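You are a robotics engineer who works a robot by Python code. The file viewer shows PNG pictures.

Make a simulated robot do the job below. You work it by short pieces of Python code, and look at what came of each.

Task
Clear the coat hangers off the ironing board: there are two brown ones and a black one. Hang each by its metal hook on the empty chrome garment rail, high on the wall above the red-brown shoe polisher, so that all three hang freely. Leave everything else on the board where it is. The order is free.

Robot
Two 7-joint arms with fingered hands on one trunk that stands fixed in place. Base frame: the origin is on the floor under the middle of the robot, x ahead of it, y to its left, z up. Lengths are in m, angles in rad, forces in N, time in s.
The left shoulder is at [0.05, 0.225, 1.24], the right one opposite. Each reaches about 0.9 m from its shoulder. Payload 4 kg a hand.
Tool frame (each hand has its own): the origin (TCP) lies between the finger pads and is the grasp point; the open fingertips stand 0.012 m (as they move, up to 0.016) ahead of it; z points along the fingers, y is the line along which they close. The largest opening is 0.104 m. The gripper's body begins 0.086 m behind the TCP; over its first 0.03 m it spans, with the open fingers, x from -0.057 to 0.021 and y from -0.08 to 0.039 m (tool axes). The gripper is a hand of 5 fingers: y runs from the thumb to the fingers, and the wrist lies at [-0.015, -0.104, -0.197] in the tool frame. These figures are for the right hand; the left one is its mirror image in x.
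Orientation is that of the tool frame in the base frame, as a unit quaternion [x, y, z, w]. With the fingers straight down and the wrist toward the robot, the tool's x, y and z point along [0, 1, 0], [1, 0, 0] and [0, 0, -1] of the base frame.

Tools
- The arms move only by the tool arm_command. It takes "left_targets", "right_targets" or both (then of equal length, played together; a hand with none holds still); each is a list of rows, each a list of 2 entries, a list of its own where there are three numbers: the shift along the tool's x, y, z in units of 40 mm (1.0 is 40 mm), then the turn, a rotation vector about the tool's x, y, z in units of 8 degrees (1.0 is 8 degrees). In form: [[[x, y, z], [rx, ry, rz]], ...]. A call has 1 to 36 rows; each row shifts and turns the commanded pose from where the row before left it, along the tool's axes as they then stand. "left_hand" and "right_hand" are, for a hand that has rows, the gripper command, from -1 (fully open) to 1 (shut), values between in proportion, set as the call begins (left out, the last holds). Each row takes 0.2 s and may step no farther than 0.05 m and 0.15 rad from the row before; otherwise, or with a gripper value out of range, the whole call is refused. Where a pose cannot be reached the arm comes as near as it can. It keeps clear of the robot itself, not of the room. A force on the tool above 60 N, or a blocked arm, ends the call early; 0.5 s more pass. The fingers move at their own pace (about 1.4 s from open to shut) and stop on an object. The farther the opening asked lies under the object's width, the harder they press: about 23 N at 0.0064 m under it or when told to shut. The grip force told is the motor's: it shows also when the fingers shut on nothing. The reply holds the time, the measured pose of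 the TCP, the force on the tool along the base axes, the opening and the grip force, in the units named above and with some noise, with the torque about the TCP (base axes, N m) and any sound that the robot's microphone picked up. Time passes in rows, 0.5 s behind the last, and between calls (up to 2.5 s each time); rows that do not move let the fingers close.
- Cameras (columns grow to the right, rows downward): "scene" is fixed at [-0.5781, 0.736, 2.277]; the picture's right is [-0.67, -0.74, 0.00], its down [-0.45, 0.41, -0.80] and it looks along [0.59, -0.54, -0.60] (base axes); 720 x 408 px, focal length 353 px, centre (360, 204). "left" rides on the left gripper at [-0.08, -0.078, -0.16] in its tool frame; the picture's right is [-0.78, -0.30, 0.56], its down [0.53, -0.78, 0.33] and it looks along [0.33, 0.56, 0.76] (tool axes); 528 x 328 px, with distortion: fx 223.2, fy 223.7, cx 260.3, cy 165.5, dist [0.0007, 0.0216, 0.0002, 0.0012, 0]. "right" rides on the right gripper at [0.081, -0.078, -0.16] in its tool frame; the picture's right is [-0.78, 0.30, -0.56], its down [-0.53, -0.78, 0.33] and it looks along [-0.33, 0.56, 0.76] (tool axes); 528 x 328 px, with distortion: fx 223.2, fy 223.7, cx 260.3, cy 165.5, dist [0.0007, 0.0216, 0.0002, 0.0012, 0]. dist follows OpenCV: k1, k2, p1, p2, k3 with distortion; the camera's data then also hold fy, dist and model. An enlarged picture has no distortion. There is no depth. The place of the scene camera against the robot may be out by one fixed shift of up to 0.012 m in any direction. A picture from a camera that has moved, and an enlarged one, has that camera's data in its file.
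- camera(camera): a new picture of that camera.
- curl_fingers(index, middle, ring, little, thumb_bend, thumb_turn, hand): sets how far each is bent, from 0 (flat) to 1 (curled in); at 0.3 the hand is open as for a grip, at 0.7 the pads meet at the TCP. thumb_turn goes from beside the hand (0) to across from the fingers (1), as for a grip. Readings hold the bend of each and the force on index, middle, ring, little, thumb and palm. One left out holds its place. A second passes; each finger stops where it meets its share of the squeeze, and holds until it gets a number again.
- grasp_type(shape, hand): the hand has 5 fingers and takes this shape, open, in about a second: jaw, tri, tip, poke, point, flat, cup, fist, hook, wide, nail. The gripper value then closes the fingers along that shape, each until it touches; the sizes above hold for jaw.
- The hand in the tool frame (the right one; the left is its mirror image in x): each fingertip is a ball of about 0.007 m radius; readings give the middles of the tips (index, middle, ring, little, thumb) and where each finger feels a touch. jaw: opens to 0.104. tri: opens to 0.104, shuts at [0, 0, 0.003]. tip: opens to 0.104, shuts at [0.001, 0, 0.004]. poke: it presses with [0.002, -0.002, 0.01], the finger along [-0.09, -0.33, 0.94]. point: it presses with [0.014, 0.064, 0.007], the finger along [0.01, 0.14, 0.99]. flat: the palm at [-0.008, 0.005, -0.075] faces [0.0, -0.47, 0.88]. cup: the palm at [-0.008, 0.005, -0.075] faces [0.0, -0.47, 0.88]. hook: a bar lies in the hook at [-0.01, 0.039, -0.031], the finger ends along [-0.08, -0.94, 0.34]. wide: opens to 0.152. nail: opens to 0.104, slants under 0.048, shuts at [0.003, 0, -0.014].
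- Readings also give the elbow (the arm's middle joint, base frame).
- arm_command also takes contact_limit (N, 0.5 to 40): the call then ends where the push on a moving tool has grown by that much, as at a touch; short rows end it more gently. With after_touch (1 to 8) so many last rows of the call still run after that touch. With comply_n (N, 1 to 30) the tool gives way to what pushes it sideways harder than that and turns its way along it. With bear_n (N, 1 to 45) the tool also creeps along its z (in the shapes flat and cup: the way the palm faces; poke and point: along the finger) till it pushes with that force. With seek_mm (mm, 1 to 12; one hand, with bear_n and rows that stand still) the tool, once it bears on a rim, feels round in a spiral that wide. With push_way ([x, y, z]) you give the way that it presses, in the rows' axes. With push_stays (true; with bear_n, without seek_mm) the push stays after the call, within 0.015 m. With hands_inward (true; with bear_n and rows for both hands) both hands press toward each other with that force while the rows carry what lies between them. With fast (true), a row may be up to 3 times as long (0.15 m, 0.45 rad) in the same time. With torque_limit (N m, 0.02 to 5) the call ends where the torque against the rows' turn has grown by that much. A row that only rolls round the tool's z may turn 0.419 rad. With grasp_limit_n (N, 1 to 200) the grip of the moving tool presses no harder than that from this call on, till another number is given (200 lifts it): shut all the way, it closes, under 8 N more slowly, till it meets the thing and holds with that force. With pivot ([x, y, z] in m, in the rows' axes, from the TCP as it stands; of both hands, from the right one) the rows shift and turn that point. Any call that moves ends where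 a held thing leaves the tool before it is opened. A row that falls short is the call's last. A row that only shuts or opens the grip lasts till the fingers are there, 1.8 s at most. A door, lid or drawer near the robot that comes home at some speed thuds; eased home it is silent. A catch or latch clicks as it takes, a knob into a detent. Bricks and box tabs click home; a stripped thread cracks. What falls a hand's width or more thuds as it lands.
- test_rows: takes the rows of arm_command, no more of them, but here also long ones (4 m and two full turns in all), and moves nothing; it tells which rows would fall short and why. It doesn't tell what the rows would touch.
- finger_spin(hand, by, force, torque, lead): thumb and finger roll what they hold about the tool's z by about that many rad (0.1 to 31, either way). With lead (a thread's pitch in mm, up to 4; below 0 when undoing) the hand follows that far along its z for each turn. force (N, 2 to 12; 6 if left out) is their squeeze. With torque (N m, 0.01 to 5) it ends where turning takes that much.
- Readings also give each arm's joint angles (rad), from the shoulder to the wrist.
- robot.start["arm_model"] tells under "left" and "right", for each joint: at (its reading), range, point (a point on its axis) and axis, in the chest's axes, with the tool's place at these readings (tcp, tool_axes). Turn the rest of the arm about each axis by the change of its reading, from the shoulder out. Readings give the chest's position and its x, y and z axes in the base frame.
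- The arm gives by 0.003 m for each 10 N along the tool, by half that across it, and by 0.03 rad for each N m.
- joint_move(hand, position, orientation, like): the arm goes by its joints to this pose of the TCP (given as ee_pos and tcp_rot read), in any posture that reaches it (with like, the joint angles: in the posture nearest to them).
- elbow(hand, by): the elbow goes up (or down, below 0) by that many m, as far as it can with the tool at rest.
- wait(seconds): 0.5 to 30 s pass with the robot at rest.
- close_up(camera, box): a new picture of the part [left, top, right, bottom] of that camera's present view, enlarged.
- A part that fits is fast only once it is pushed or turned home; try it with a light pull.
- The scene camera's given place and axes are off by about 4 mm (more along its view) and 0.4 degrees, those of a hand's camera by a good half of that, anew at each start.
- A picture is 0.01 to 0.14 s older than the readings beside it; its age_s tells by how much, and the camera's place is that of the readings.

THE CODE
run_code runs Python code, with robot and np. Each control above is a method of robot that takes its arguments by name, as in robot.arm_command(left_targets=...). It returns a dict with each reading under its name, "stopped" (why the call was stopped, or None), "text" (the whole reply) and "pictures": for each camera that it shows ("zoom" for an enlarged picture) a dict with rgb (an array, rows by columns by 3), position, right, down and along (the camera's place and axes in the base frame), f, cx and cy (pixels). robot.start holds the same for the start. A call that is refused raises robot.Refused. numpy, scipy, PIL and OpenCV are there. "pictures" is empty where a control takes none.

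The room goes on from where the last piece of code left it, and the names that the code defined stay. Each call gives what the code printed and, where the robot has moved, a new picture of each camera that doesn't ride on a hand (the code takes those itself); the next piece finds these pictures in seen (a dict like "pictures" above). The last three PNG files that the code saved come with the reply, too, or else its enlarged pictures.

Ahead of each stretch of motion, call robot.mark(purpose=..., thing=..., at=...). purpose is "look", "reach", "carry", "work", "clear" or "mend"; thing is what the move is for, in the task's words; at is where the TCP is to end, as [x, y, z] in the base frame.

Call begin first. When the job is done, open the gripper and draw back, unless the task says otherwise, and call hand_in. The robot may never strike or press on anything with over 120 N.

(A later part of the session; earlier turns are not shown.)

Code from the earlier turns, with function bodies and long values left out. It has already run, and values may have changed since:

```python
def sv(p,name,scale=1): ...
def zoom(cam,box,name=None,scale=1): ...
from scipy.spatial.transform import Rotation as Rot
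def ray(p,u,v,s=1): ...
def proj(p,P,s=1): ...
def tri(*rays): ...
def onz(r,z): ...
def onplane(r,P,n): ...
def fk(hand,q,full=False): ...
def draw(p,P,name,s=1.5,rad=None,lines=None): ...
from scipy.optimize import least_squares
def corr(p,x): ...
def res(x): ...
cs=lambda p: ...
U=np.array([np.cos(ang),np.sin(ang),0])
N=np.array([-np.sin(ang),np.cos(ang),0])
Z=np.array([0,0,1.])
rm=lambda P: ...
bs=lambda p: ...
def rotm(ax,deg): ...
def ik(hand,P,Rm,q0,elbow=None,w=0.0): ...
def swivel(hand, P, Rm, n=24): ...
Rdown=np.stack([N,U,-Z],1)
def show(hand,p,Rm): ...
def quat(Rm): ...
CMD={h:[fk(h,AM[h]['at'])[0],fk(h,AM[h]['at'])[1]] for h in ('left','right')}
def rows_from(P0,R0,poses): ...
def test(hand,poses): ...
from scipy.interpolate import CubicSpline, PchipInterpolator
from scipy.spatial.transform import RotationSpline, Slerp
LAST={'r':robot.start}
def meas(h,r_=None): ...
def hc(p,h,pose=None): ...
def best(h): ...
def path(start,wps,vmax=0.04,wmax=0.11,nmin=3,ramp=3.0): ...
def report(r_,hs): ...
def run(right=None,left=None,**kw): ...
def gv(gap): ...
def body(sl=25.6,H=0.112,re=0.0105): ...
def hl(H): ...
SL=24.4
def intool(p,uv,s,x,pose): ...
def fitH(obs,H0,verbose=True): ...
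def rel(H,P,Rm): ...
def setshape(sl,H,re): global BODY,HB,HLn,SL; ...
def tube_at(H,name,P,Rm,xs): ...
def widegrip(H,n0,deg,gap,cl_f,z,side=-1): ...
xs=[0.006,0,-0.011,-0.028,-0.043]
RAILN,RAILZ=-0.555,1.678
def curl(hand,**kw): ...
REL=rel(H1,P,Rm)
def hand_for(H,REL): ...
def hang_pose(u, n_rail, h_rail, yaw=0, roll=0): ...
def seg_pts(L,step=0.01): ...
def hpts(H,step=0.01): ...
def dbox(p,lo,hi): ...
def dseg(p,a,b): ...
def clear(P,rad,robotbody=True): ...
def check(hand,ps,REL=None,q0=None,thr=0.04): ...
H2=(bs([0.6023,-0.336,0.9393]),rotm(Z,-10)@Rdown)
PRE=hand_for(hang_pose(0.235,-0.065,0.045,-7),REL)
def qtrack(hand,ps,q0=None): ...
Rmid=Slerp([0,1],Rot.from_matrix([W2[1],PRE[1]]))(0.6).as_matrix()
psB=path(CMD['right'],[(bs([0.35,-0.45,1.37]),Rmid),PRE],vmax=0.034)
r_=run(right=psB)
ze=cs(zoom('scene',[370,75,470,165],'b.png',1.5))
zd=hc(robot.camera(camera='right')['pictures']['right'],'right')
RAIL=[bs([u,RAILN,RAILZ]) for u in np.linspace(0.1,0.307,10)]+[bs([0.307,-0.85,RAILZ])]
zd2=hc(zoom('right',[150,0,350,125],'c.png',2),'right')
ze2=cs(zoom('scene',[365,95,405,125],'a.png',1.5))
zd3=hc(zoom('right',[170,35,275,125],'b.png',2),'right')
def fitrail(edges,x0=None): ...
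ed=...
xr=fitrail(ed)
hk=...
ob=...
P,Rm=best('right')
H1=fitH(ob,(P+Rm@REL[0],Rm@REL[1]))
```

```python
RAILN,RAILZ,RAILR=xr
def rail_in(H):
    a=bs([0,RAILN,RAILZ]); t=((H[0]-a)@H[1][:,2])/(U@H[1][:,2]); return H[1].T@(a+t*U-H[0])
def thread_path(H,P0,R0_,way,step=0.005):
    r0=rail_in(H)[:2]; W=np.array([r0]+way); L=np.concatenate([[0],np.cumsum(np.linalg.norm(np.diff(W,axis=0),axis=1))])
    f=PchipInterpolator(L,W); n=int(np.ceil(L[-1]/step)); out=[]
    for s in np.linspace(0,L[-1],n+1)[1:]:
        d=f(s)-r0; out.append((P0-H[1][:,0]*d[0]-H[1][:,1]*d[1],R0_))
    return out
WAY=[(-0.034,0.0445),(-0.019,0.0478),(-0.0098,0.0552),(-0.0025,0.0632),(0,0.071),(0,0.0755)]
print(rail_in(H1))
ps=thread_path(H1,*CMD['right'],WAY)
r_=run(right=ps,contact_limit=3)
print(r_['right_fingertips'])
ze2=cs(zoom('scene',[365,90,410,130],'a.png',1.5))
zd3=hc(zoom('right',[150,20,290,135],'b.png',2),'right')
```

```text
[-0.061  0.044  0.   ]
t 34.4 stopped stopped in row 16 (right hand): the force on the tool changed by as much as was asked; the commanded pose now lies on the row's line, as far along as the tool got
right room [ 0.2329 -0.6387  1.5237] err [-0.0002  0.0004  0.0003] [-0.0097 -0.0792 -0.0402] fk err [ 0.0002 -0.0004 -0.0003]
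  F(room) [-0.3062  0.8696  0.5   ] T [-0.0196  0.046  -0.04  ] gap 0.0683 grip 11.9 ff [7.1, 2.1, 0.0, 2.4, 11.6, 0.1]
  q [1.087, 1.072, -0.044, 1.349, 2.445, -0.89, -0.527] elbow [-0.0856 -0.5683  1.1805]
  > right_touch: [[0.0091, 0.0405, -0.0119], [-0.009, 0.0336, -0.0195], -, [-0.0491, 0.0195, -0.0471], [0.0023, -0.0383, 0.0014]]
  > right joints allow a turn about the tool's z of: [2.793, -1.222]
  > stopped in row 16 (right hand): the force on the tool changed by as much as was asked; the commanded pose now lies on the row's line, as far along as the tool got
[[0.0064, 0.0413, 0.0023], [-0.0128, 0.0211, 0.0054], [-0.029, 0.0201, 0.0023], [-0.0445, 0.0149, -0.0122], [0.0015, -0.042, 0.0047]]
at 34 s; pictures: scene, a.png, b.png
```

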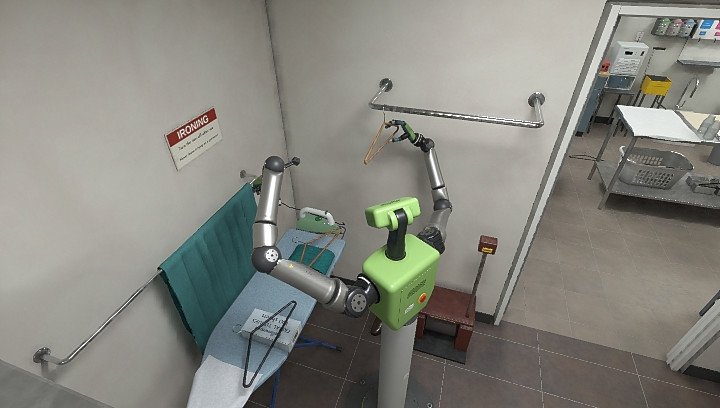

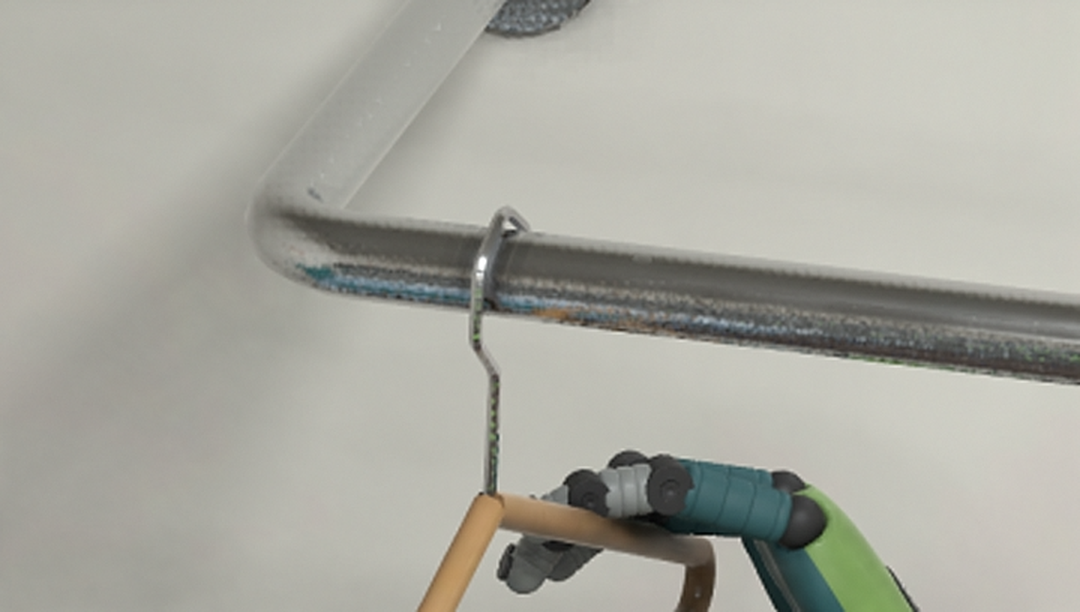

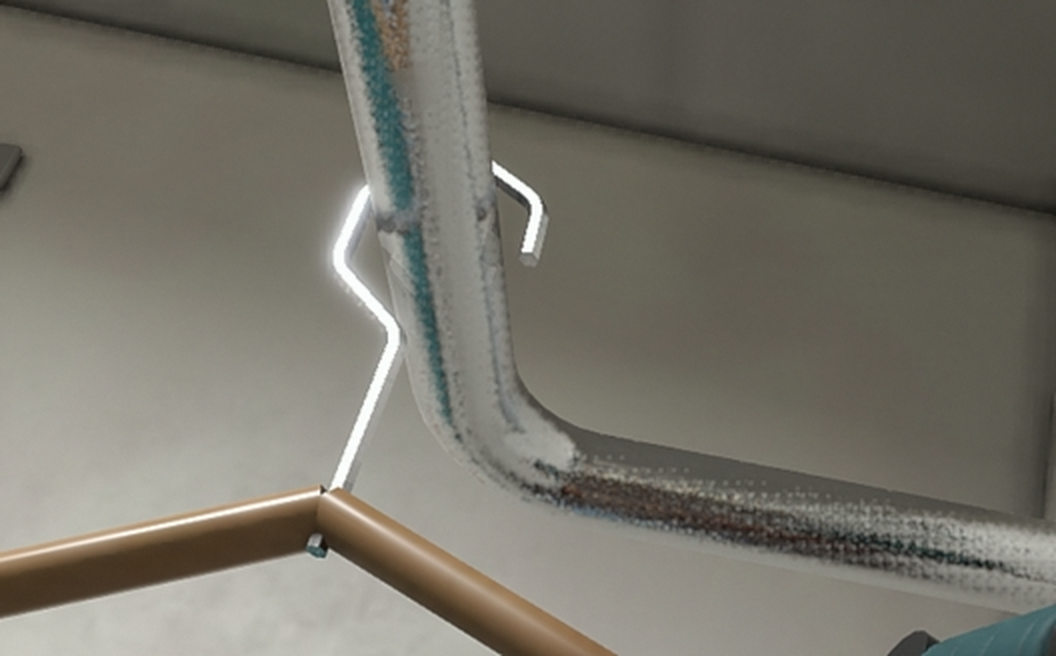

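```python
P0,R0_=CMD['right']
OUT=(P0-0.075*U+0.002*Z+0.005*N,R0_)
robot.mark(purpose='clear',thing='upper brown coat hanger',at=[float(v) for v in OUT[0]])
r_=run(right=[(P0,R0_)],right_hand=-1.0)
print(r_['right_fingertips'],r_['right_bend'])
if r_['right_finger_gap']>0.098 and max(r_['right_finger forces'])<1.5:
    r_=run(right=path(CMD['right'],[OUT],vmax=0.02))
ze=cs(zoom('scene',[350,75,450,175],'a.png',1.5))
zd=hc(robot.camera(camera='right')['pictures']['right'],'right');sv(zd,'b.png',2)
```

```text
t 36.0 stopped None
right room [ 0.2329 -0.6401  1.5235] err [-0.0003 -0.001   0.0001] [-0.0875 -0.047  -0.027 ] fk err [ 0.0004 -0.0016  0.0001]
  F(room) [-0.3964  0.1134 -0.6   ] T [-0.0173  0.01   -0.04  ] gap 0.1012 grip 0.0 ff [0.0, 0.1, 0.0, 0.0, 0.0, 0.0]
  q [1.091, 1.07, -0.045, 1.344, 2.443, -0.892, -0.529] elbow [-0.0851 -0.5661  1.181 ]
  > right joints allow a turn about the tool's z of: [2.793, -1.222]
[[0.0055, 0.0591, 0.0009], [-0.0114, 0.0585, 0.0044], [-0.028, 0.0599, -0.001], [-0.0426, 0.0551, -0.0181], [0.0011, -0.0589, 0.0023]] [0.31, 0.3, 0.3, 0.33, 0.33, 0.97]
t 37.6 stopped None
right room [ 0.1569 -0.6342  1.5256] err [-0.0012 -0.0001  0.0002] [-0.1007  0.0295 -0.1048] fk err [-0.0016 -0.0009  0.0005]
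  F(room) [-0.7294  0.5366  0.    ] T [ 0.0037 -0.0137  0.    ] gap 0.1015 grip 0.1 ff [0.0, 0.1, 0.1, 0.0, 0.0, 0.0]
  q [0.888, 1.145, 0.241, 1.421, 2.442, -0.972, -0.422] elbow [-0.1242 -0.5559  1.164 ]
  > right joints allow a turn about the tool's z of: [2.967, -1.222]
at 38 s; pictures: scene, a.png, b.png
```

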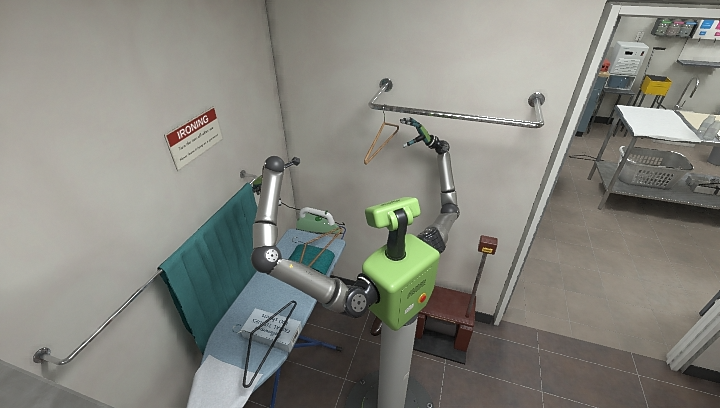

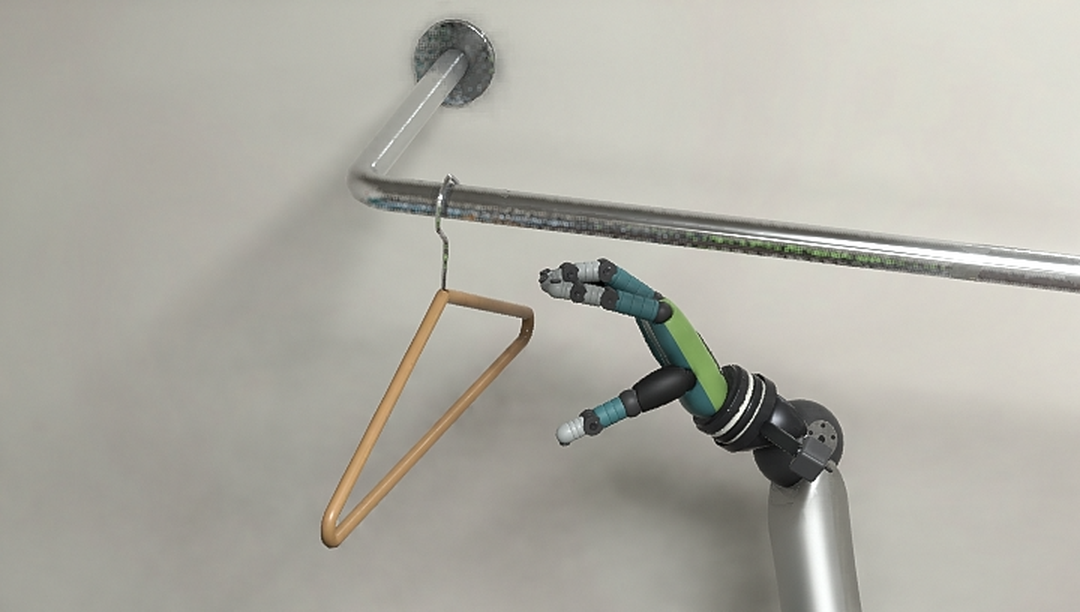

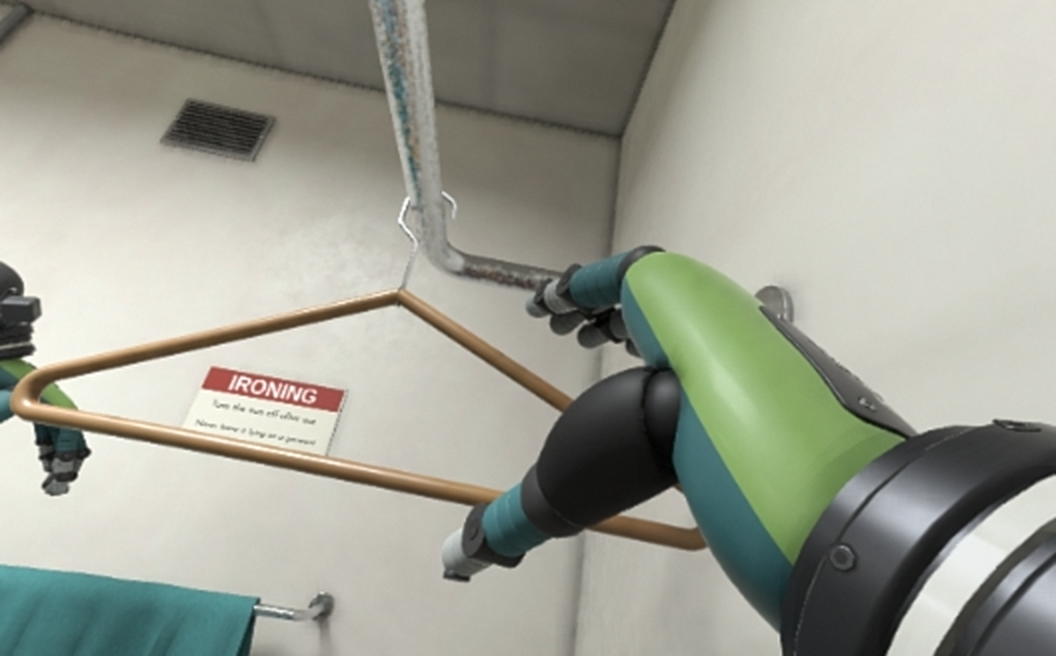

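```python
ob=[(zd,2,'apex',(401,296)),(zd,2,'neck',(415,241)),(zd,2,'tip',(453,217)),(zd,2,'shP',(100,358)),(zd,2,'shM',(550,396)),(zd,2,'bar',(100,424)),(zd,2,'bar',(470,490)),(zd,2,'bar',(660,534)),(zd,2,'endP',(21,398)),
(ze,1.5,'apex',(445,297)),(ze,1.5,'neck',(446,240)),(ze,1.5,'top',(450,177)),(ze,1.5,'shP',(370,440)),(ze,1.5,'bar',(400,470)),(ze,1.5,'endM',(528,322)),(ze,1.5,'endP',(329,535))]
HA=fitH(ob,hang_pose(0.235,0,0.076,-7))
zb=hc(zoom('left',[360,85,528,270],'a.png',2),'left')
ze=cs(zoom('scene',[280,222,350,272],'b.png',1.5))
zk=cs(zoom('scene',[225,290,315,395],'c.png',1.5))
```

```text
apex [ 0.2342 -0.5486  1.6067] n [0.1255 0.9918 0.0228] h [-0.0119 -0.0215  0.9997] rms mm 0.83 max 2.2
at 38 s; pictures: a.png, b.png, c.png
```

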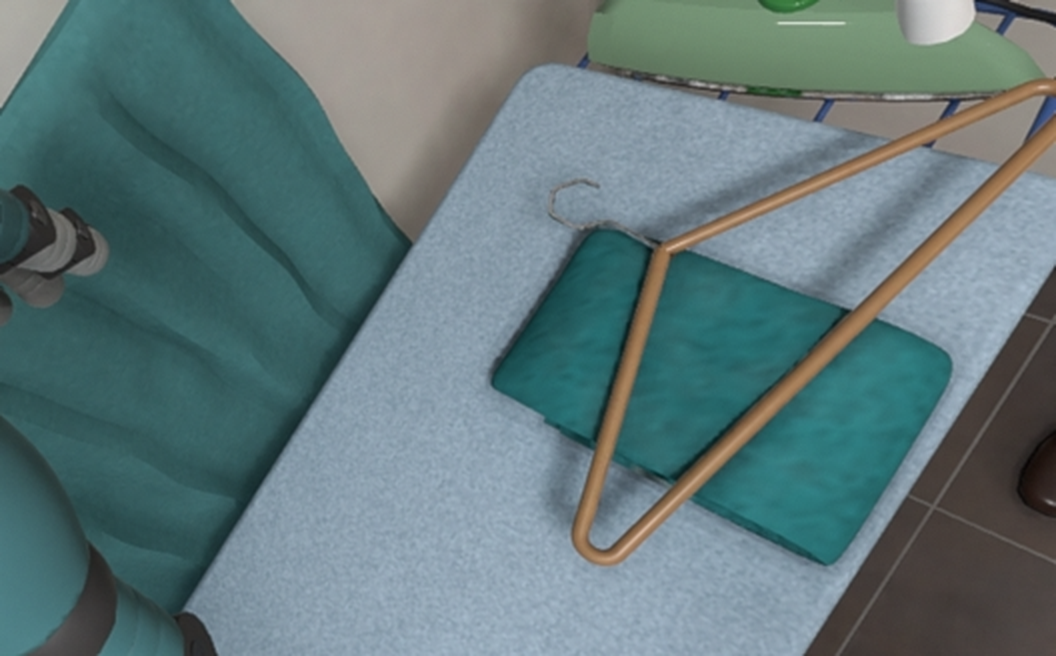

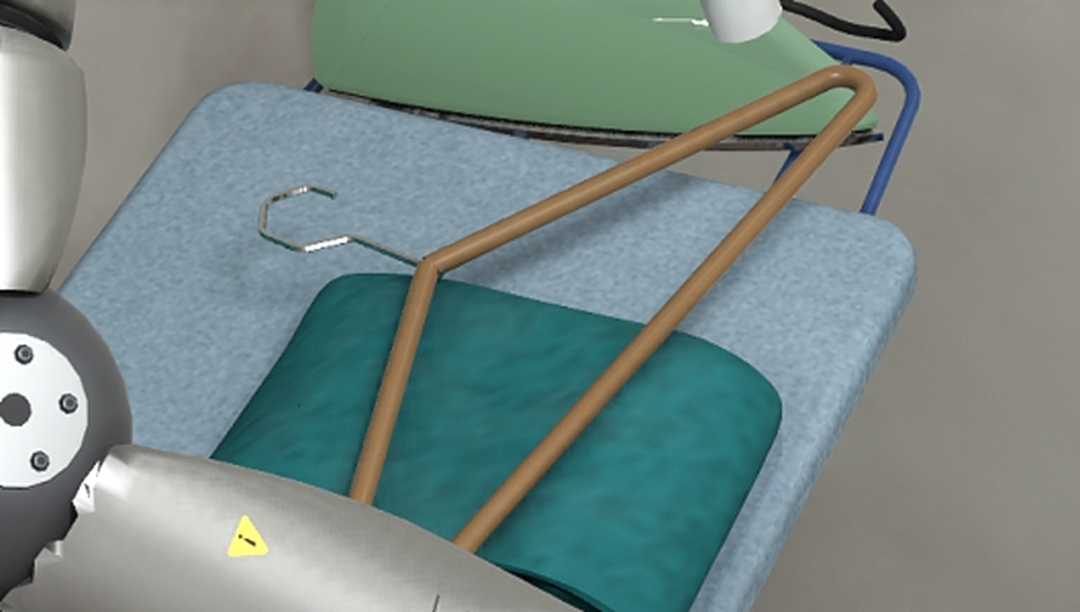

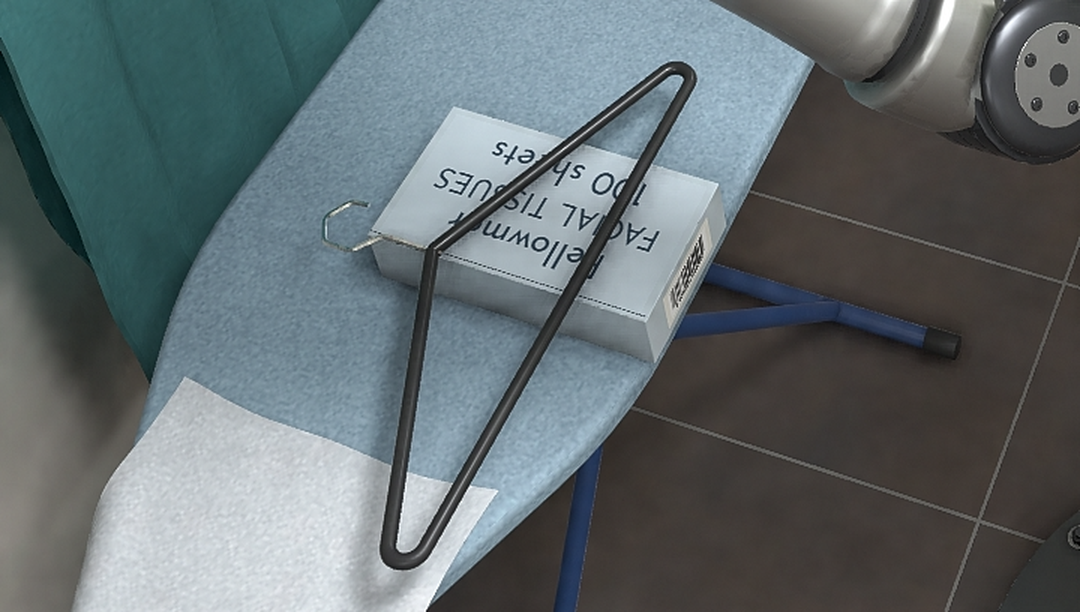

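```python
o2=[(zb,2,'apex',(662,250)),(zb,2,'tip',(599,185)),(zb,2,'top',(553,192)),(zb,2,'shP',(590,490)),(zb,2,'shM',(1000,102)),(zb,2,'bar',(650,526)),(zb,2,'bar',(1030,152)),(zb,2,'endP',(602,557)),
(ze,1.5,'apex',(427,267)),(ze,1.5,'neck',(352,237)),(ze,1.5,'h1',(305,249)),(ze,1.5,'tip',(335,194)),(ze,1.5,'shP',(364,490)),(ze,1.5,'shM',(780,101)),(ze,1.5,'bar',(470,539)),(ze,1.5,'bar',(800,170)),(ze,1.5,'endM',(858,78))]
H2=fitH(o2,H2)
def grip_rel(Rrel,n_idx,z_idx=-0.013,x_idx=0.006):
    S=Rrel@np.array([n_idx,-abs(n_idx)*np.tan(np.radians(SL)),0]); a=np.array([x_idx,0,z_idx])-S
    I=(np.zeros(3),np.eye(3)); b=tube_at((a,Rrel),'bar',*I,[0])[0]; a[1]-=b[1]/2
    return a,Rrel
I0=(np.zeros(3),np.eye(3))
Rrel=rotm([1,0,0],3.5)@REL[1];print(Rrel)
REL2=grip_rel(Rrel,-0.07);print(REL2[0]);print(tube_at(REL2,'shM',*I0,xs),tube_at(REL2,'bar',*I0,[0]))
G2,RG2=hand_for(H2,REL2)
TIPS=np.array([[0.006,0.059,0.003],[-0.011,0.059,0.004],[-0.028,0.06,0],[-0.043,0.057,-0.019],[0,-0.06,0.002]])
print(rm(G2),rm(G2+TIPS@RG2.T))
OTHERS={'hungA':HA,'black':(bs([0.5872,0.2385,0.942]),Rdown.copy())}
PG2=(G2-0.065*RG2[:,2],RG2)
sl_=Slerp([0,1],Rot.from_matrix([CMD['right'][1],RG2]))
ps=path(CMD['right'],[(bs([0.17,-0.60,1.39]),sl_(0.1).as_matrix()),(bs([0.36,-0.51,1.17]),sl_(0.6).as_matrix()),PG2],vmax=0.04,wmax=0.11)
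check('right',ps);t_=test('right',ps)
```

```text
apex [ 0.6002 -0.3364  0.9382] n [ 0.1954  0.9807 -0.0065] h [ 0.9807 -0.1953  0.0107] rms mm 1.1 max 2.55
[[ 0.8102  0.2147 -0.5454]
 [-0.1665  0.9765  0.1371]
 [ 0.562  -0.0202  0.8269]]
[0.0693 0.0588 0.0257]
[[ 0.006   0.0403 -0.013 ]
 [ 0.      0.0385 -0.0167]
 [-0.011   0.0353 -0.0234]
 [-0.028   0.0303 -0.0338]
 [-0.043   0.026  -0.0429]] [[ 0.     -0.0403 -0.0036]]
[ 0.518  -0.3821  0.9293] [[ 0.5752 -0.3969  0.9227]
 [ 0.5691 -0.4092  0.9126]
 [ 0.5634 -0.4246  0.9066]
 [ 0.5533 -0.4454  0.9146]
 [ 0.4626 -0.3597  0.9352]]
0 tcp [ 0.16 -0.63  1.51] el [-0.13 -0.56  1.16] q [ 0.8  1.1  0.3  1.5  2.4 -1.  -0.4] hand-hungA 0.026
1 tcp [ 0.16 -0.63  1.49] el [-0.13 -0.55  1.14] q [ 0.7  1.1  0.4  1.5  2.4 -1.  -0.4] hand-hungA 0.031
2 tcp [ 0.16 -0.62  1.45] el [-0.14 -0.54  1.11] q [ 0.5  1.1  0.5  1.6  2.4 -1.  -0.4] hand-hungA 0.025
3 tcp [ 0.16 -0.61  1.41] el [-0.14 -0.52  1.08] q [ 0.4  1.   0.6  1.7  2.3 -1.  -0.4] hand-hungA 0.040
4 tcp [ 0.18 -0.6   1.38] el [-0.15 -0.51  1.06] q [ 0.3  1.   0.6  1.7  2.3 -1.  -0.4]
5 tcp [ 0.19 -0.58  1.34] el [-0.16 -0.5   1.05] q [ 0.2  0.9  0.6  1.8  2.2 -1.  -0.3]
6 tcp [ 0.21 -0.57  1.31] el [-0.17 -0.5   1.05] q [ 0.2  1.   0.6  1.8  2.2 -0.9 -0.3]
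7 tcp [ 0.24 -0.56  1.28] el [-0.18 -0.5   1.06] q [ 0.2  1.   0.5  1.9  2.1 -0.9 -0.2]
8 tcp [ 0.27 -0.55  1.26] el [-0.18 -0.51  1.07] q [ 0.2  1.   0.4  1.9  2.1 -0.8 -0.2]
9 tcp [ 0.29 -0.54  1.23] el [-0.18 -0.52  1.09] q [ 0.2  1.1  0.2  1.9  2.  -0.8 -0.1]
10 tcp [ 0.32 -0.53  1.21] el [-0.17 -0.53  1.11] q [ 0.4  1.1  0.   1.9  1.9 -0.8  0.1]
11 tcp [ 0.35 -0.52  1.18] el [-0.14 -0.54  1.1 ] q [ 0.5  1.1 -0.2  1.9  1.7 -0.8  0.2]
12 tcp [ 0.38 -0.5   1.15] el [-0.11 -0.54  1.1 ] q [ 0.6  1.  -0.3  1.9  1.6 -0.9  0.3]
13 tcp [ 0.4  -0.49  1.13] el [-0.08 -0.54  1.09] q [ 0.7  0.9 -0.4  1.8  1.5 -0.9  0.4]
14 tcp [ 0.42 -0.48  1.1 ] el [-0.05 -0.53  1.08] q [ 0.8  0.9 -0.5  1.8  1.4 -1.   0.5]
15 tcp [ 0.45 -0.46  1.07] el [-0.02 -0.53  1.08] q [ 0.8  0.8 -0.6  1.7  1.3 -1.   0.5]
16 tcp [ 0.47 -0.45  1.04] el [ 0.01 -0.52  1.07] q [ 0.9  0.7 -0.6  1.6  1.2 -1.1  0.6] hand-iron 0.028
17 tcp [ 0.49 -0.43  1.01] el [ 0.04 -0.51  1.07] q [ 0.9  0.6 -0.7  1.5  1.2 -1.1  0.6] hand-iron 0.013
18 tcp [ 0.5  -0.42  0.99] el [ 0.06 -0.5   1.07] q [ 0.9  0.6 -0.7  1.4  1.2 -1.1  0.6] hand-iron 0.008
19 tcp [ 0.51 -0.42  0.98] el [ 0.07 -0.49  1.07] q [ 0.9  0.5 -0.8  1.4  1.2 -1.2  0.6] hand-iron 0.013
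every row is in reach
right fingertips at the last pose, as now bent (base frame): [[0.709, -0.092, 0.977], [0.71, -0.105, 0.967], [0.713, -0.122, 0.961], [0.715, -0.145, 0.969], [0.594, -0.115, 0.99]]
at 38 s; pictures: scene
```

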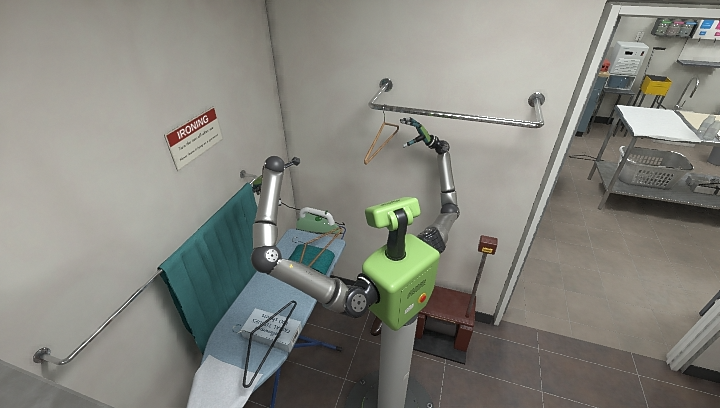

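```python
REL2=grip_rel(Rrel,-0.077);G2,RG2=hand_for(H2,REL2)
PG2=(G2-0.06*RG2[:,2],RG2)
ps=path(CMD['right'],[(bs([0.16,-0.60,1.39]),sl_(0.1).as_matrix()),(bs([0.37,-0.49,1.18]),sl_(0.62).as_matrix()),(bs([0.49,-0.43,1.05]),sl_(0.95).as_matrix()),PG2],vmax=0.042,wmax=0.11)
check('right',ps[-6:],q0=[0.8,0.9,-0.5,1.8,1.4,-1,0.5])
robot.mark(purpose='reach',thing='second brown coat hanger',at=[float(v) for v in G2])
r_=run(right=ps)
print(r_['right_fingertips'])
zd=hc(zoom('right',[60,60,350,328]),'right')
tips=G2+np.array(r_['right_fingertips'])@RG2.T
draw(zd,tips,'a.png',2,rad=[0.007]*5,lines=hl(H2))
ze=cs(zoom('scene',[280,215,355,272],'b.png',1.5))
```

```text
0 tcp [ 0.44 -0.45  1.12] el [-0.01 -0.54  1.1 ] q [ 0.9  0.8 -0.6  1.7  1.3 -1.1  0.6]
1 tcp [ 0.47 -0.44  1.09] el [ 0.02 -0.53  1.1 ] q [ 1.   0.7 -0.7  1.7  1.3 -1.2  0.6]
2 tcp [ 0.49 -0.43  1.06] el [ 0.04 -0.52  1.09] q [ 1.   0.6 -0.7  1.6  1.2 -1.2  0.6]
3 tcp [ 0.5  -0.43  1.02] el [ 0.06 -0.51  1.08] q [ 1.   0.6 -0.8  1.5  1.2 -1.2  0.6] hand-iron 0.020
4 tcp [ 0.51 -0.42  0.99] el [ 0.06 -0.5   1.08] q [ 1.   0.6 -0.8  1.4  1.2 -1.1  0.6] hand-iron 0.008
5 tcp [ 0.51 -0.42  0.98] el [ 0.07 -0.5   1.07] q [ 0.9  0.6 -0.8  1.4  1.2 -1.1  0.6] hand-iron 0.009
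t 42.0 stopped None
right room [ 0.5082 -0.4227  0.9778] err [-0.001  -0.0009 -0.0012] [ 0.2767 -0.1464 -0.2346] fk err [-0.0011 -0.0009 -0.0003]
  F(room) [0.2366 0.2098 0.3   ] T [-0.0246  0.0373  0.    ] gap 0.1015 grip 0.1 ff [0.0, 0.0, 0.1, 0.1, 0.0, 0.1]
  q [0.979, 0.583, -0.857, 1.398, 1.239, -1.093, 0.609] elbow [ 0.0651 -0.5047  1.0835]
  > right joints allow a turn about the tool's z of: [2.094, -1.396]
[[0.0054, 0.0591, 0.0028], [-0.0114, 0.0585, 0.0044], [-0.028, 0.0599, -0.001], [-0.0432, 0.0575, -0.0183], [0.0011, -0.0589, 0.0023]]
at 42 s; pictures: scene, a.png, b.png
```

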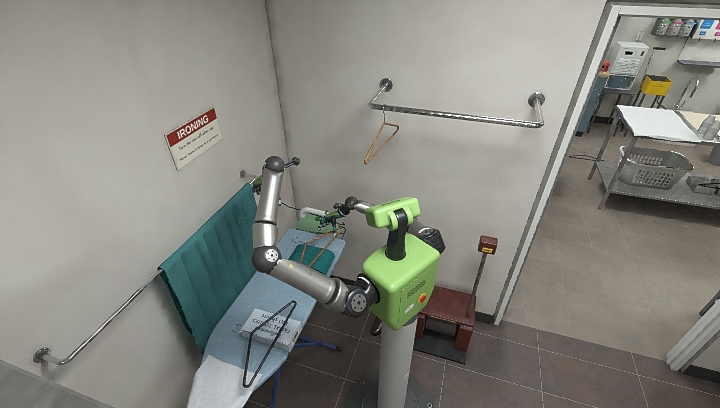

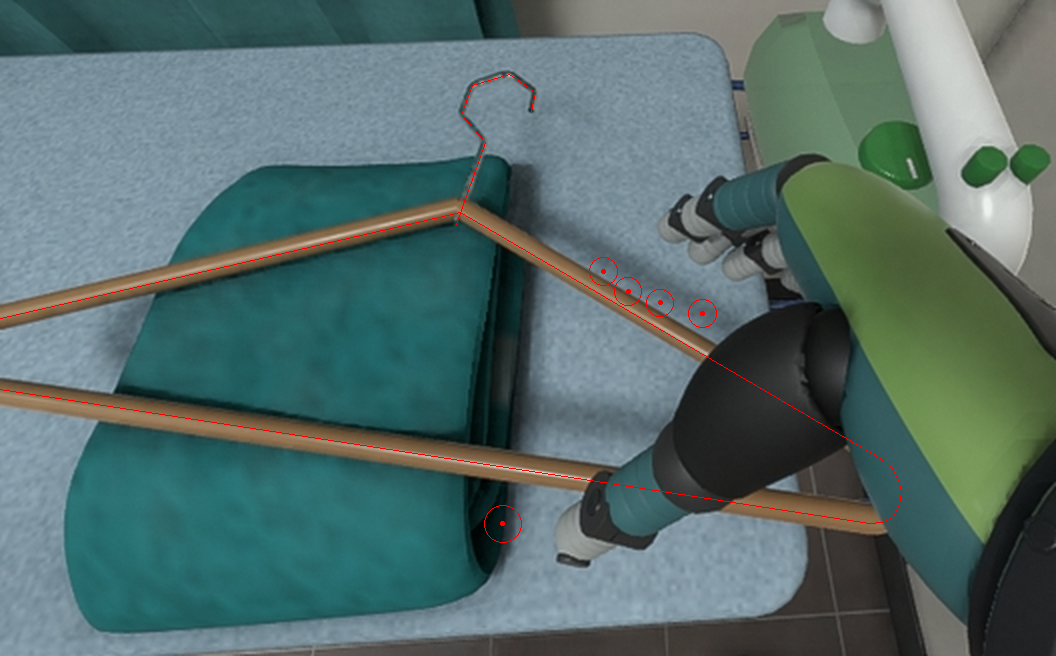

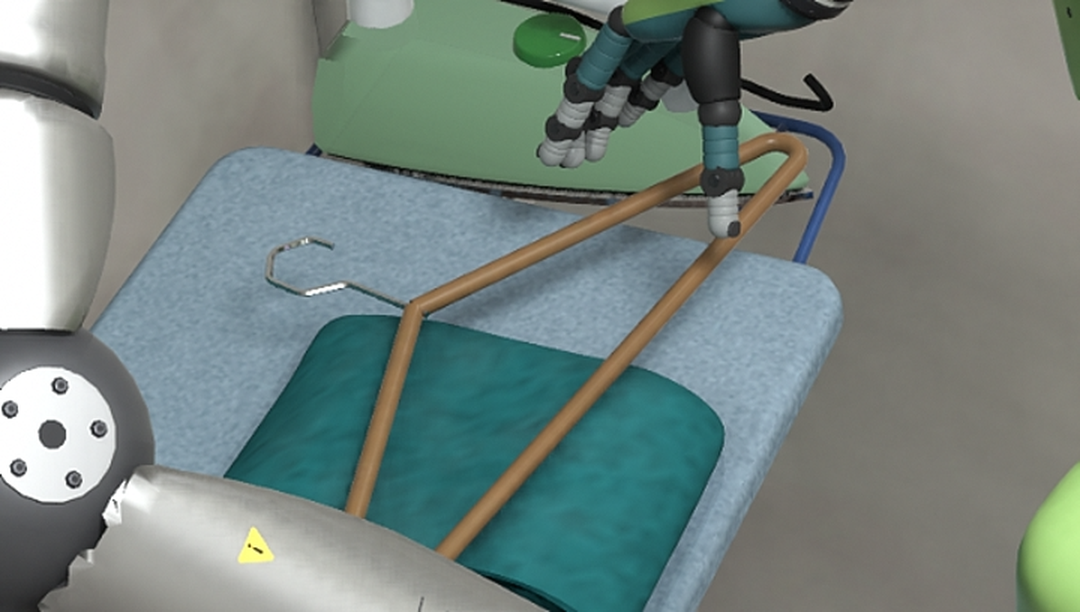

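```python
r_=run(right=path(CMD['right'],[(G2,RG2)],vmax=0.016,ramp=2))
if r_['stopped'] is None and max(r_['right_finger forces'])<0.6:
    r_=run(right=[(G2,RG2)],right_hand=1.0,grasp_limit_n=15)
print(r_['right_fingertips'],r_['right_bend'])
zd=hc(robot.camera(camera='right')['pictures']['right'],'right')
draw(zd,None,'a.png',2,lines=hl(H2))
ze=cs(zoom('scene',[280,215,355,272],'b.png',1.5))
```

```text
t 43.5 stopped None
right room [ 0.5143 -0.3923  0.9291] err [-0.0008 -0.0034 -0.    ] [ 0.122  -0.1557 -0.2798] fk err [-0.0006 -0.003  -0.0005]
  F(room) [-0.5196  0.3    -0.4   ] T [ 0.0073 -0.0273  0.03  ] gap 0.1015 grip 0.0 ff [0.0, 0.1, 0.0, 0.1, 0.0, 0.0]
  q [0.904, 0.534, -0.89, 1.395, 1.157, -1.011, 0.639] elbow [ 0.0675 -0.4863  1.0605]
  > right joints allow a turn about the tool's z of: [2.094, -1.396]
t 44.6 stopped None
right room [ 0.5149 -0.3921  0.9285] err [-0.0002 -0.0031 -0.0006] [-0.0328 -0.165  -0.3251] fk err [-0.0001 -0.0033  0.0007]
  F(room) [ 0.3598  0.0232 -0.2   ] T [-0.041 -0.011  0.   ] gap 0.0844 grip 0.1 ff [0.1, 0.0, 0.0, 0.0, 0.0, 0.0]
  q [0.906, 0.534, -0.89, 1.395, 1.157, -1.011, 0.639] elbow [ 0.0675 -0.4863  1.0605]
  > right joints allow a turn about the tool's z of: [2.094, -1.396]
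[[0.0061, 0.0492, 0.0039], [-0.0109, 0.0422, 0.003], [-0.0271, 0.0469, -0.0001], [-0.0428, 0.0478, -0.0152], [0.0004, -0.0563, 0.0025]] [0.38, 0.42, 0.4, 0.4, 0.35, 0.98]
at 46 s; pictures: scene, a.png, b.png
```

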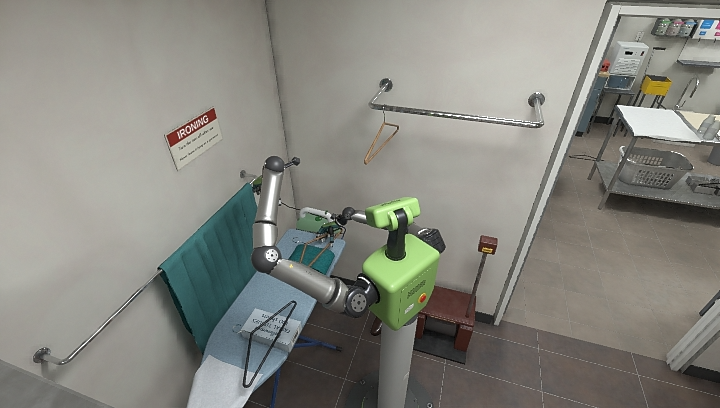

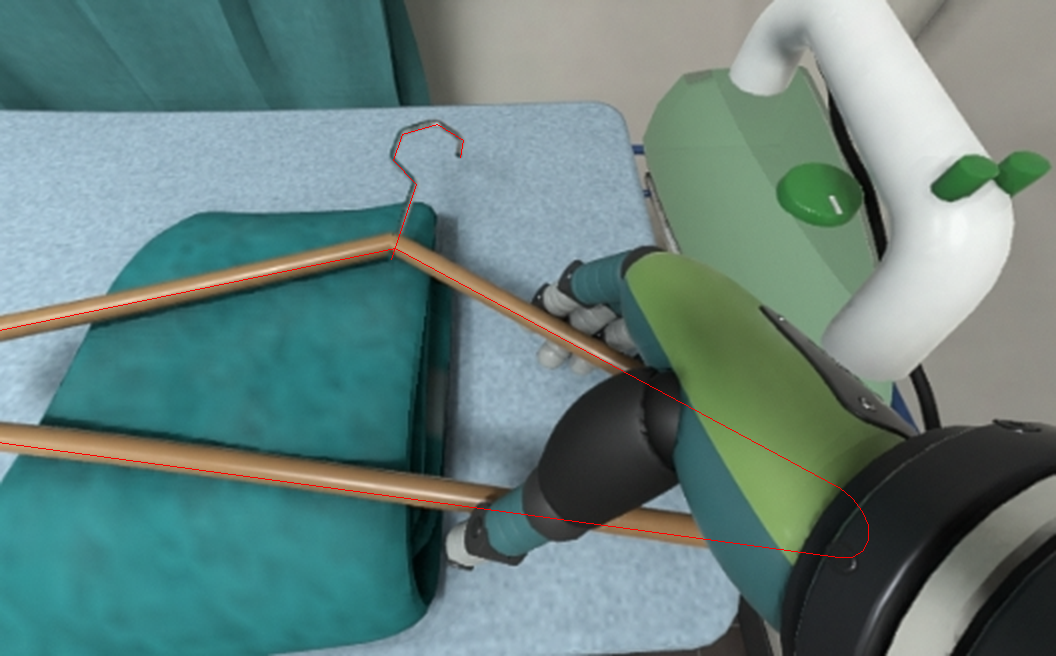

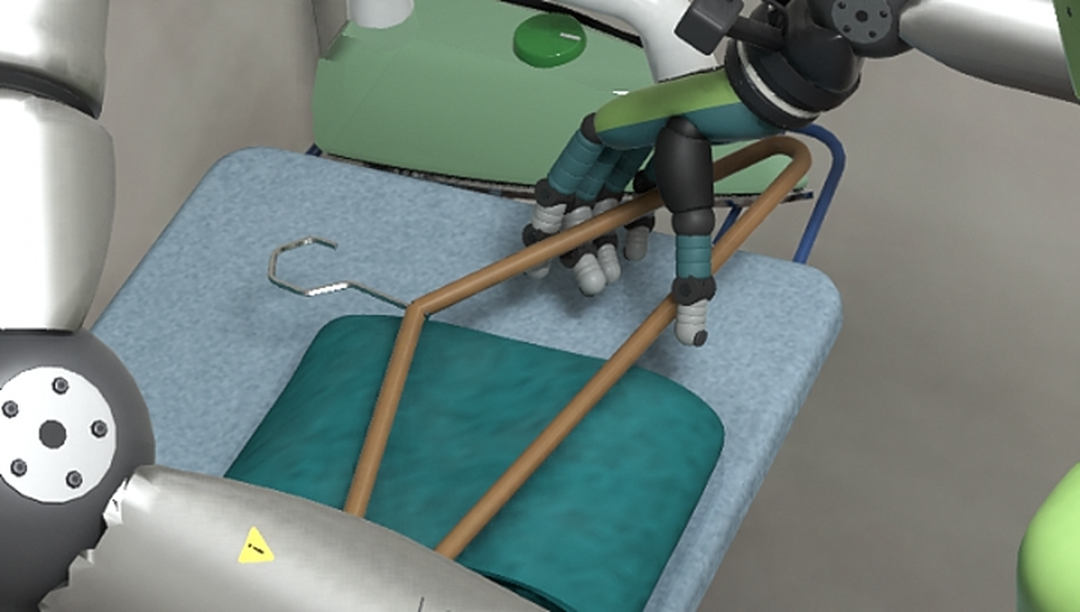

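```python
r_=robot.wait(seconds=0.5);LAST['r']=r_;report(r_,['right']);print(r_['right_fingertips'],r_['right_bend'])
zd=hc(robot.camera(camera='right')['pictures']['right'],'right')
draw(zd,None,'a.png',2,lines=hl(H2))
```

```text
t 46.3 stopped None
right room [ 0.5146 -0.3919  0.9289] err [-0.0005 -0.0029 -0.0002] [ 0.122  -0.1557 -0.2798] fk err [-0.0001 -0.0029  0.0008]
  F(room) [-0.816   0.5866  0.3   ] T [0.0163 0.0483 0.04  ] gap 0.0734 grip 14.9 ff [6.8, 2.8, 0.0, 0.0, 10.5, 0.1]
  q [0.906, 0.534, -0.89, 1.395, 1.159, -1.011, 0.639] elbow [ 0.0675 -0.4863  1.0605]
  > right_touch: [[0.0097, 0.0439, -0.0148], [-0.0082, 0.037, -0.0217], -, -, [0.001, -0.0437, -0.0065]]
[[0.0064, 0.045, 0.0042], [-0.0105, 0.0223, 0.0047], [-0.0268, 0.0292, 0.0001], [-0.042, 0.0317, -0.0125], [0.0, -0.0498, 0.0042]] [0.41, 0.59, 0.53, 0.53, 0.34, 0.98]
at 46 s; pictures: scene, a.png
```

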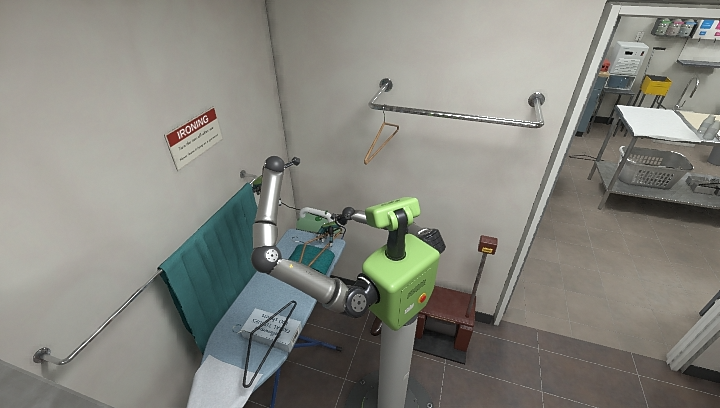

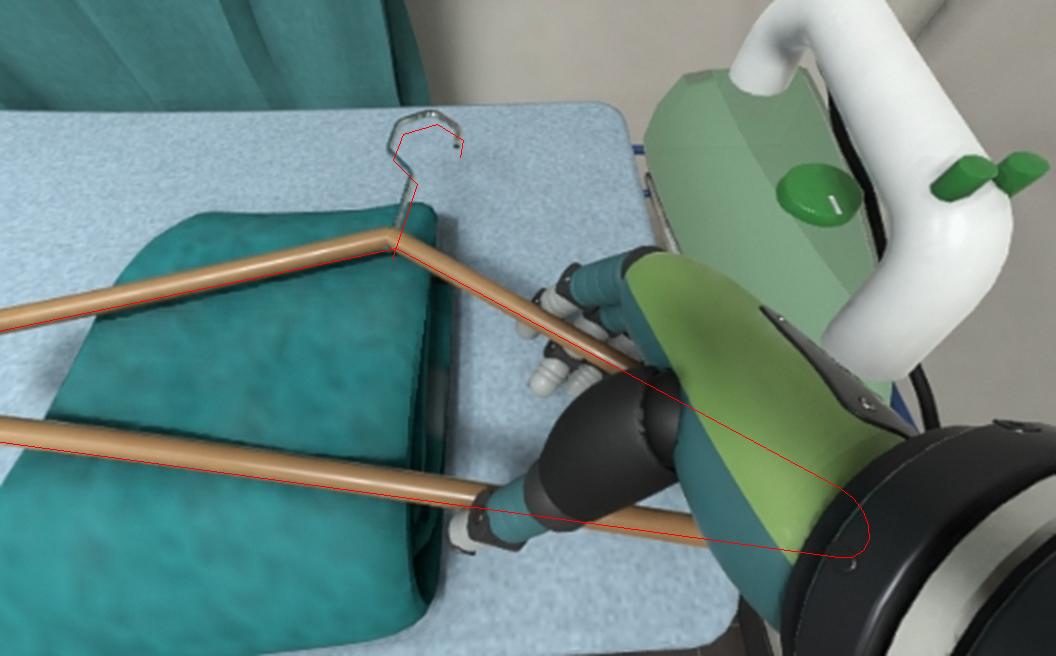

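```python
r_=curl('right',middle=0.66,ring=0.70,little=0.72)
def resync(h,rs):
    Ps=[];Rs=[]
    for x in rs:
        for P_,R_ in (meas(h,x),fk(h,x[h+'_joint angles'])): Ps.append(P_);Rs.append(R_)
    CMD[h]=[np.mean(Ps,0),Rot.from_matrix(Rs).mean().as_matrix()]
resync('right',[r_])
zd=hc(robot.camera(camera='right')['pictures']['right'],'right');sv(zd,'a.png',2)
P0,R0_=CMD['right']
REL=(REL2[0]+np.array([0.003,0,0.001]),REL2[1])
PRE=hand_for(hang_pose(0.145,-0.06,0.044,-6),REL)
sl_=Slerp([0,1],Rot.from_matrix([R0_,PRE[1]]));S=lambda f:sl_(f).as_matrix()
W1=(P0+0.05*Z+0.005*N,S(0.03))
ps=path(CMD['right'],[W1,(bs([0.42,-0.43,1.11]),S(0.42)),(bs([0.21,-0.55,1.25]),S(0.9)),(bs([0.15,-0.565,1.39]),S(1)),PRE],vmax=0.036,wmax=0.10)
check('right',ps,REL);t_=test('right',ps)
```

```text
t 47.3 stopped None
right room [ 0.5147 -0.392   0.9281] err [-0.0004 -0.003  -0.001 ] [ 0.1746 -0.2442 -0.1684] fk err [-0.0009 -0.0026 -0.0013]
  F(room) [-0.5196  0.3    -0.5   ] T [-0.0596 -0.0233  0.    ] gap 0.0798 grip 13.8 ff [6.7, 4.0, 0.1, 4.4, 13.8, 0.0]
  q [0.904, 0.534, -0.892, 1.395, 1.157, -1.011, 0.639] elbow [ 0.0675 -0.4863  1.0605]
  > right_touch: [[0.0077, 0.0429, -0.0146], [-0.0089, 0.036, -0.022], -, [-0.048, 0.0208, -0.0497], [0.0029, -0.0446, -0.0055]]
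[[0.0051, 0.045, 0.0039], [-0.0125, 0.0206, 0.0055], [-0.0292, 0.0176, 0.0019], [-0.0438, 0.0139, -0.0146], [0.002, -0.0489, 0.0045]] [0.41, 0.59, 0.61, 0.67, 0.35, 0.98]
0 tcp [ 0.51 -0.39  0.94] el [ 0.07 -0.49  1.06] q [ 0.9  0.5 -0.9  1.4  1.2 -1.   0.7] hand-board 0.032 hand-towel 0.016 hand-iron 0.014 H-towel 0.006 H-iron -0.005
1 tcp [ 0.52 -0.39  0.96] el [ 0.07 -0.49  1.07] q [ 0.9  0.6 -0.9  1.5  1.2 -1.   0.7] hand-towel 0.029 hand-iron 0.019 H-towel 0.029 H-iron -0.005
2 tcp [ 0.51 -0.39  1.  ] el [ 0.06 -0.5   1.08] q [ 1.   0.6 -0.9  1.5  1.2 -1.1  0.7] H-iron -0.000
3 tcp [ 0.5  -0.39  1.03] el [ 0.04 -0.51  1.08] q [ 0.9  0.6 -0.8  1.6  1.1 -1.   0.7] H-iron 0.028
4 tcp [ 0.49 -0.39  1.05] el [ 0.02 -0.52  1.08] q [ 0.9  0.7 -0.8  1.7  1.1 -1.   0.7]
5 tcp [ 0.47 -0.4   1.07] el [-0.   -0.52  1.08] q [ 0.9  0.8 -0.7  1.8  1.2 -0.9  0.7]
6 tcp [ 0.46 -0.41  1.08] el [-0.03 -0.53  1.08] q [ 0.8  0.8 -0.7  1.9  1.2 -0.8  0.7]
7 tcp [ 0.44 -0.42  1.1 ] el [-0.06 -0.53  1.08] q [ 0.7  0.9 -0.6  1.9  1.2 -0.7  0.6]
8 tcp [ 0.42 -0.43  1.11] el [-0.09 -0.53  1.09] q [ 0.6  1.  -0.6  2.   1.3 -0.6  0.5]
9 tcp [ 0.4  -0.44  1.12] el [-0.12 -0.53  1.09] q [ 0.5  1.  -0.5  2.   1.5 -0.4  0.3]
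10 tcp [ 0.38 -0.46  1.13] el [-0.15 -0.52  1.08] q [ 0.4  1.1 -0.3  2.   1.7 -0.4  0.1]
11 tcp [ 0.35 -0.47  1.15] el [-0.16 -0.5   1.05] q [ 0.2  1.  -0.1  2.   1.9 -0.5 -0.2]
12 tcp [ 0.33 -0.49  1.16] el [-0.17 -0.47  1.01] q [ 0.1  0.9  0.1  2.   2.  -0.6 -0.4]
13 tcp [ 0.3  -0.5   1.17] el [-0.17 -0.45  0.99] q [ 0.   0.8  0.3  2.   2.1 -0.7 -0.5]
14 tcp [ 0.27 -0.52  1.19] el [-0.16 -0.44  0.98] q [ 0.   0.7  0.4  2.   2.2 -0.8 -0.6]
15 tcp [ 0.25 -0.53  1.21] el [-0.16 -0.43  0.97] q [ 0.   0.7  0.5  1.9  2.2 -0.9 -0.6]
16 tcp [ 0.22 -0.54  1.23] el [-0.15 -0.43  0.97] q [ 0.1  0.7  0.6  1.9  2.3 -0.9 -0.7]
17 tcp [ 0.2  -0.55  1.26] el [-0.15 -0.44  0.98] q [ 0.1  0.7  0.6  1.9  2.3 -0.9 -0.7]
18 tcp [ 0.18 -0.56  1.29] el [-0.15 -0.44  0.98] q [ 0.1  0.7  0.7  1.9  2.4 -1.  -0.6]
19 tcp [ 0.17 -0.56  1.32] el [-0.15 -0.46  0.99] q [ 0.1  0.7  0.7  1.9  2.4 -0.9 -0.6]
20 tcp [ 0.16 -0.56  1.35] el [-0.15 -0.47  1.01] q [ 0.2  0.8  0.7  1.9  2.4 -0.9 -0.6]
21 tcp [ 0.15 -0.56  1.39] el [-0.15 -0.49  1.03] q [ 0.2  0.8  0.7  1.9  2.4 -0.9 -0.5]
22 tcp [ 0.15 -0.57  1.42] el [-0.15 -0.5   1.05] q [ 0.3  0.9  0.7  1.8  2.5 -0.8 -0.5]
23 tcp [ 0.15 -0.57  1.46] el [-0.16 -0.52  1.08] q [ 0.3  1.   0.7  1.8  2.5 -0.8 -0.4]
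24 tcp [ 0.15 -0.56  1.49] el [-0.16 -0.53  1.11] q [ 0.4  1.1  0.6  1.8  2.5 -0.8 -0.4] H-rail 0.034
25 tcp [ 0.15 -0.56  1.53] el [-0.17 -0.54  1.14] q [ 0.5  1.2  0.5  1.7  2.5 -0.7 -0.4] H-rail 0.023
26 tcp [ 0.15 -0.56  1.55] el [-0.17 -0.55  1.17] q [ 0.6  1.2  0.4  1.7  2.6 -0.7 -0.4] H-rail 0.024
27 tcp [ 0.15 -0.56  1.56] el [-0.17 -0.55  1.18] q [ 0.7  1.3  0.3  1.7  2.6 -0.7 -0.4] H-rail 0.029
every row is in reach
right fingertips at the last pose, as now bent (base frame): [[0.419, -0.41, 1.606], [0.429, -0.415, 1.578], [0.441, -0.427, 1.572], [0.444, -0.447, 1.565], [0.403, -0.402, 1.513]]
at 47 s; pictures: scene, a.png
```

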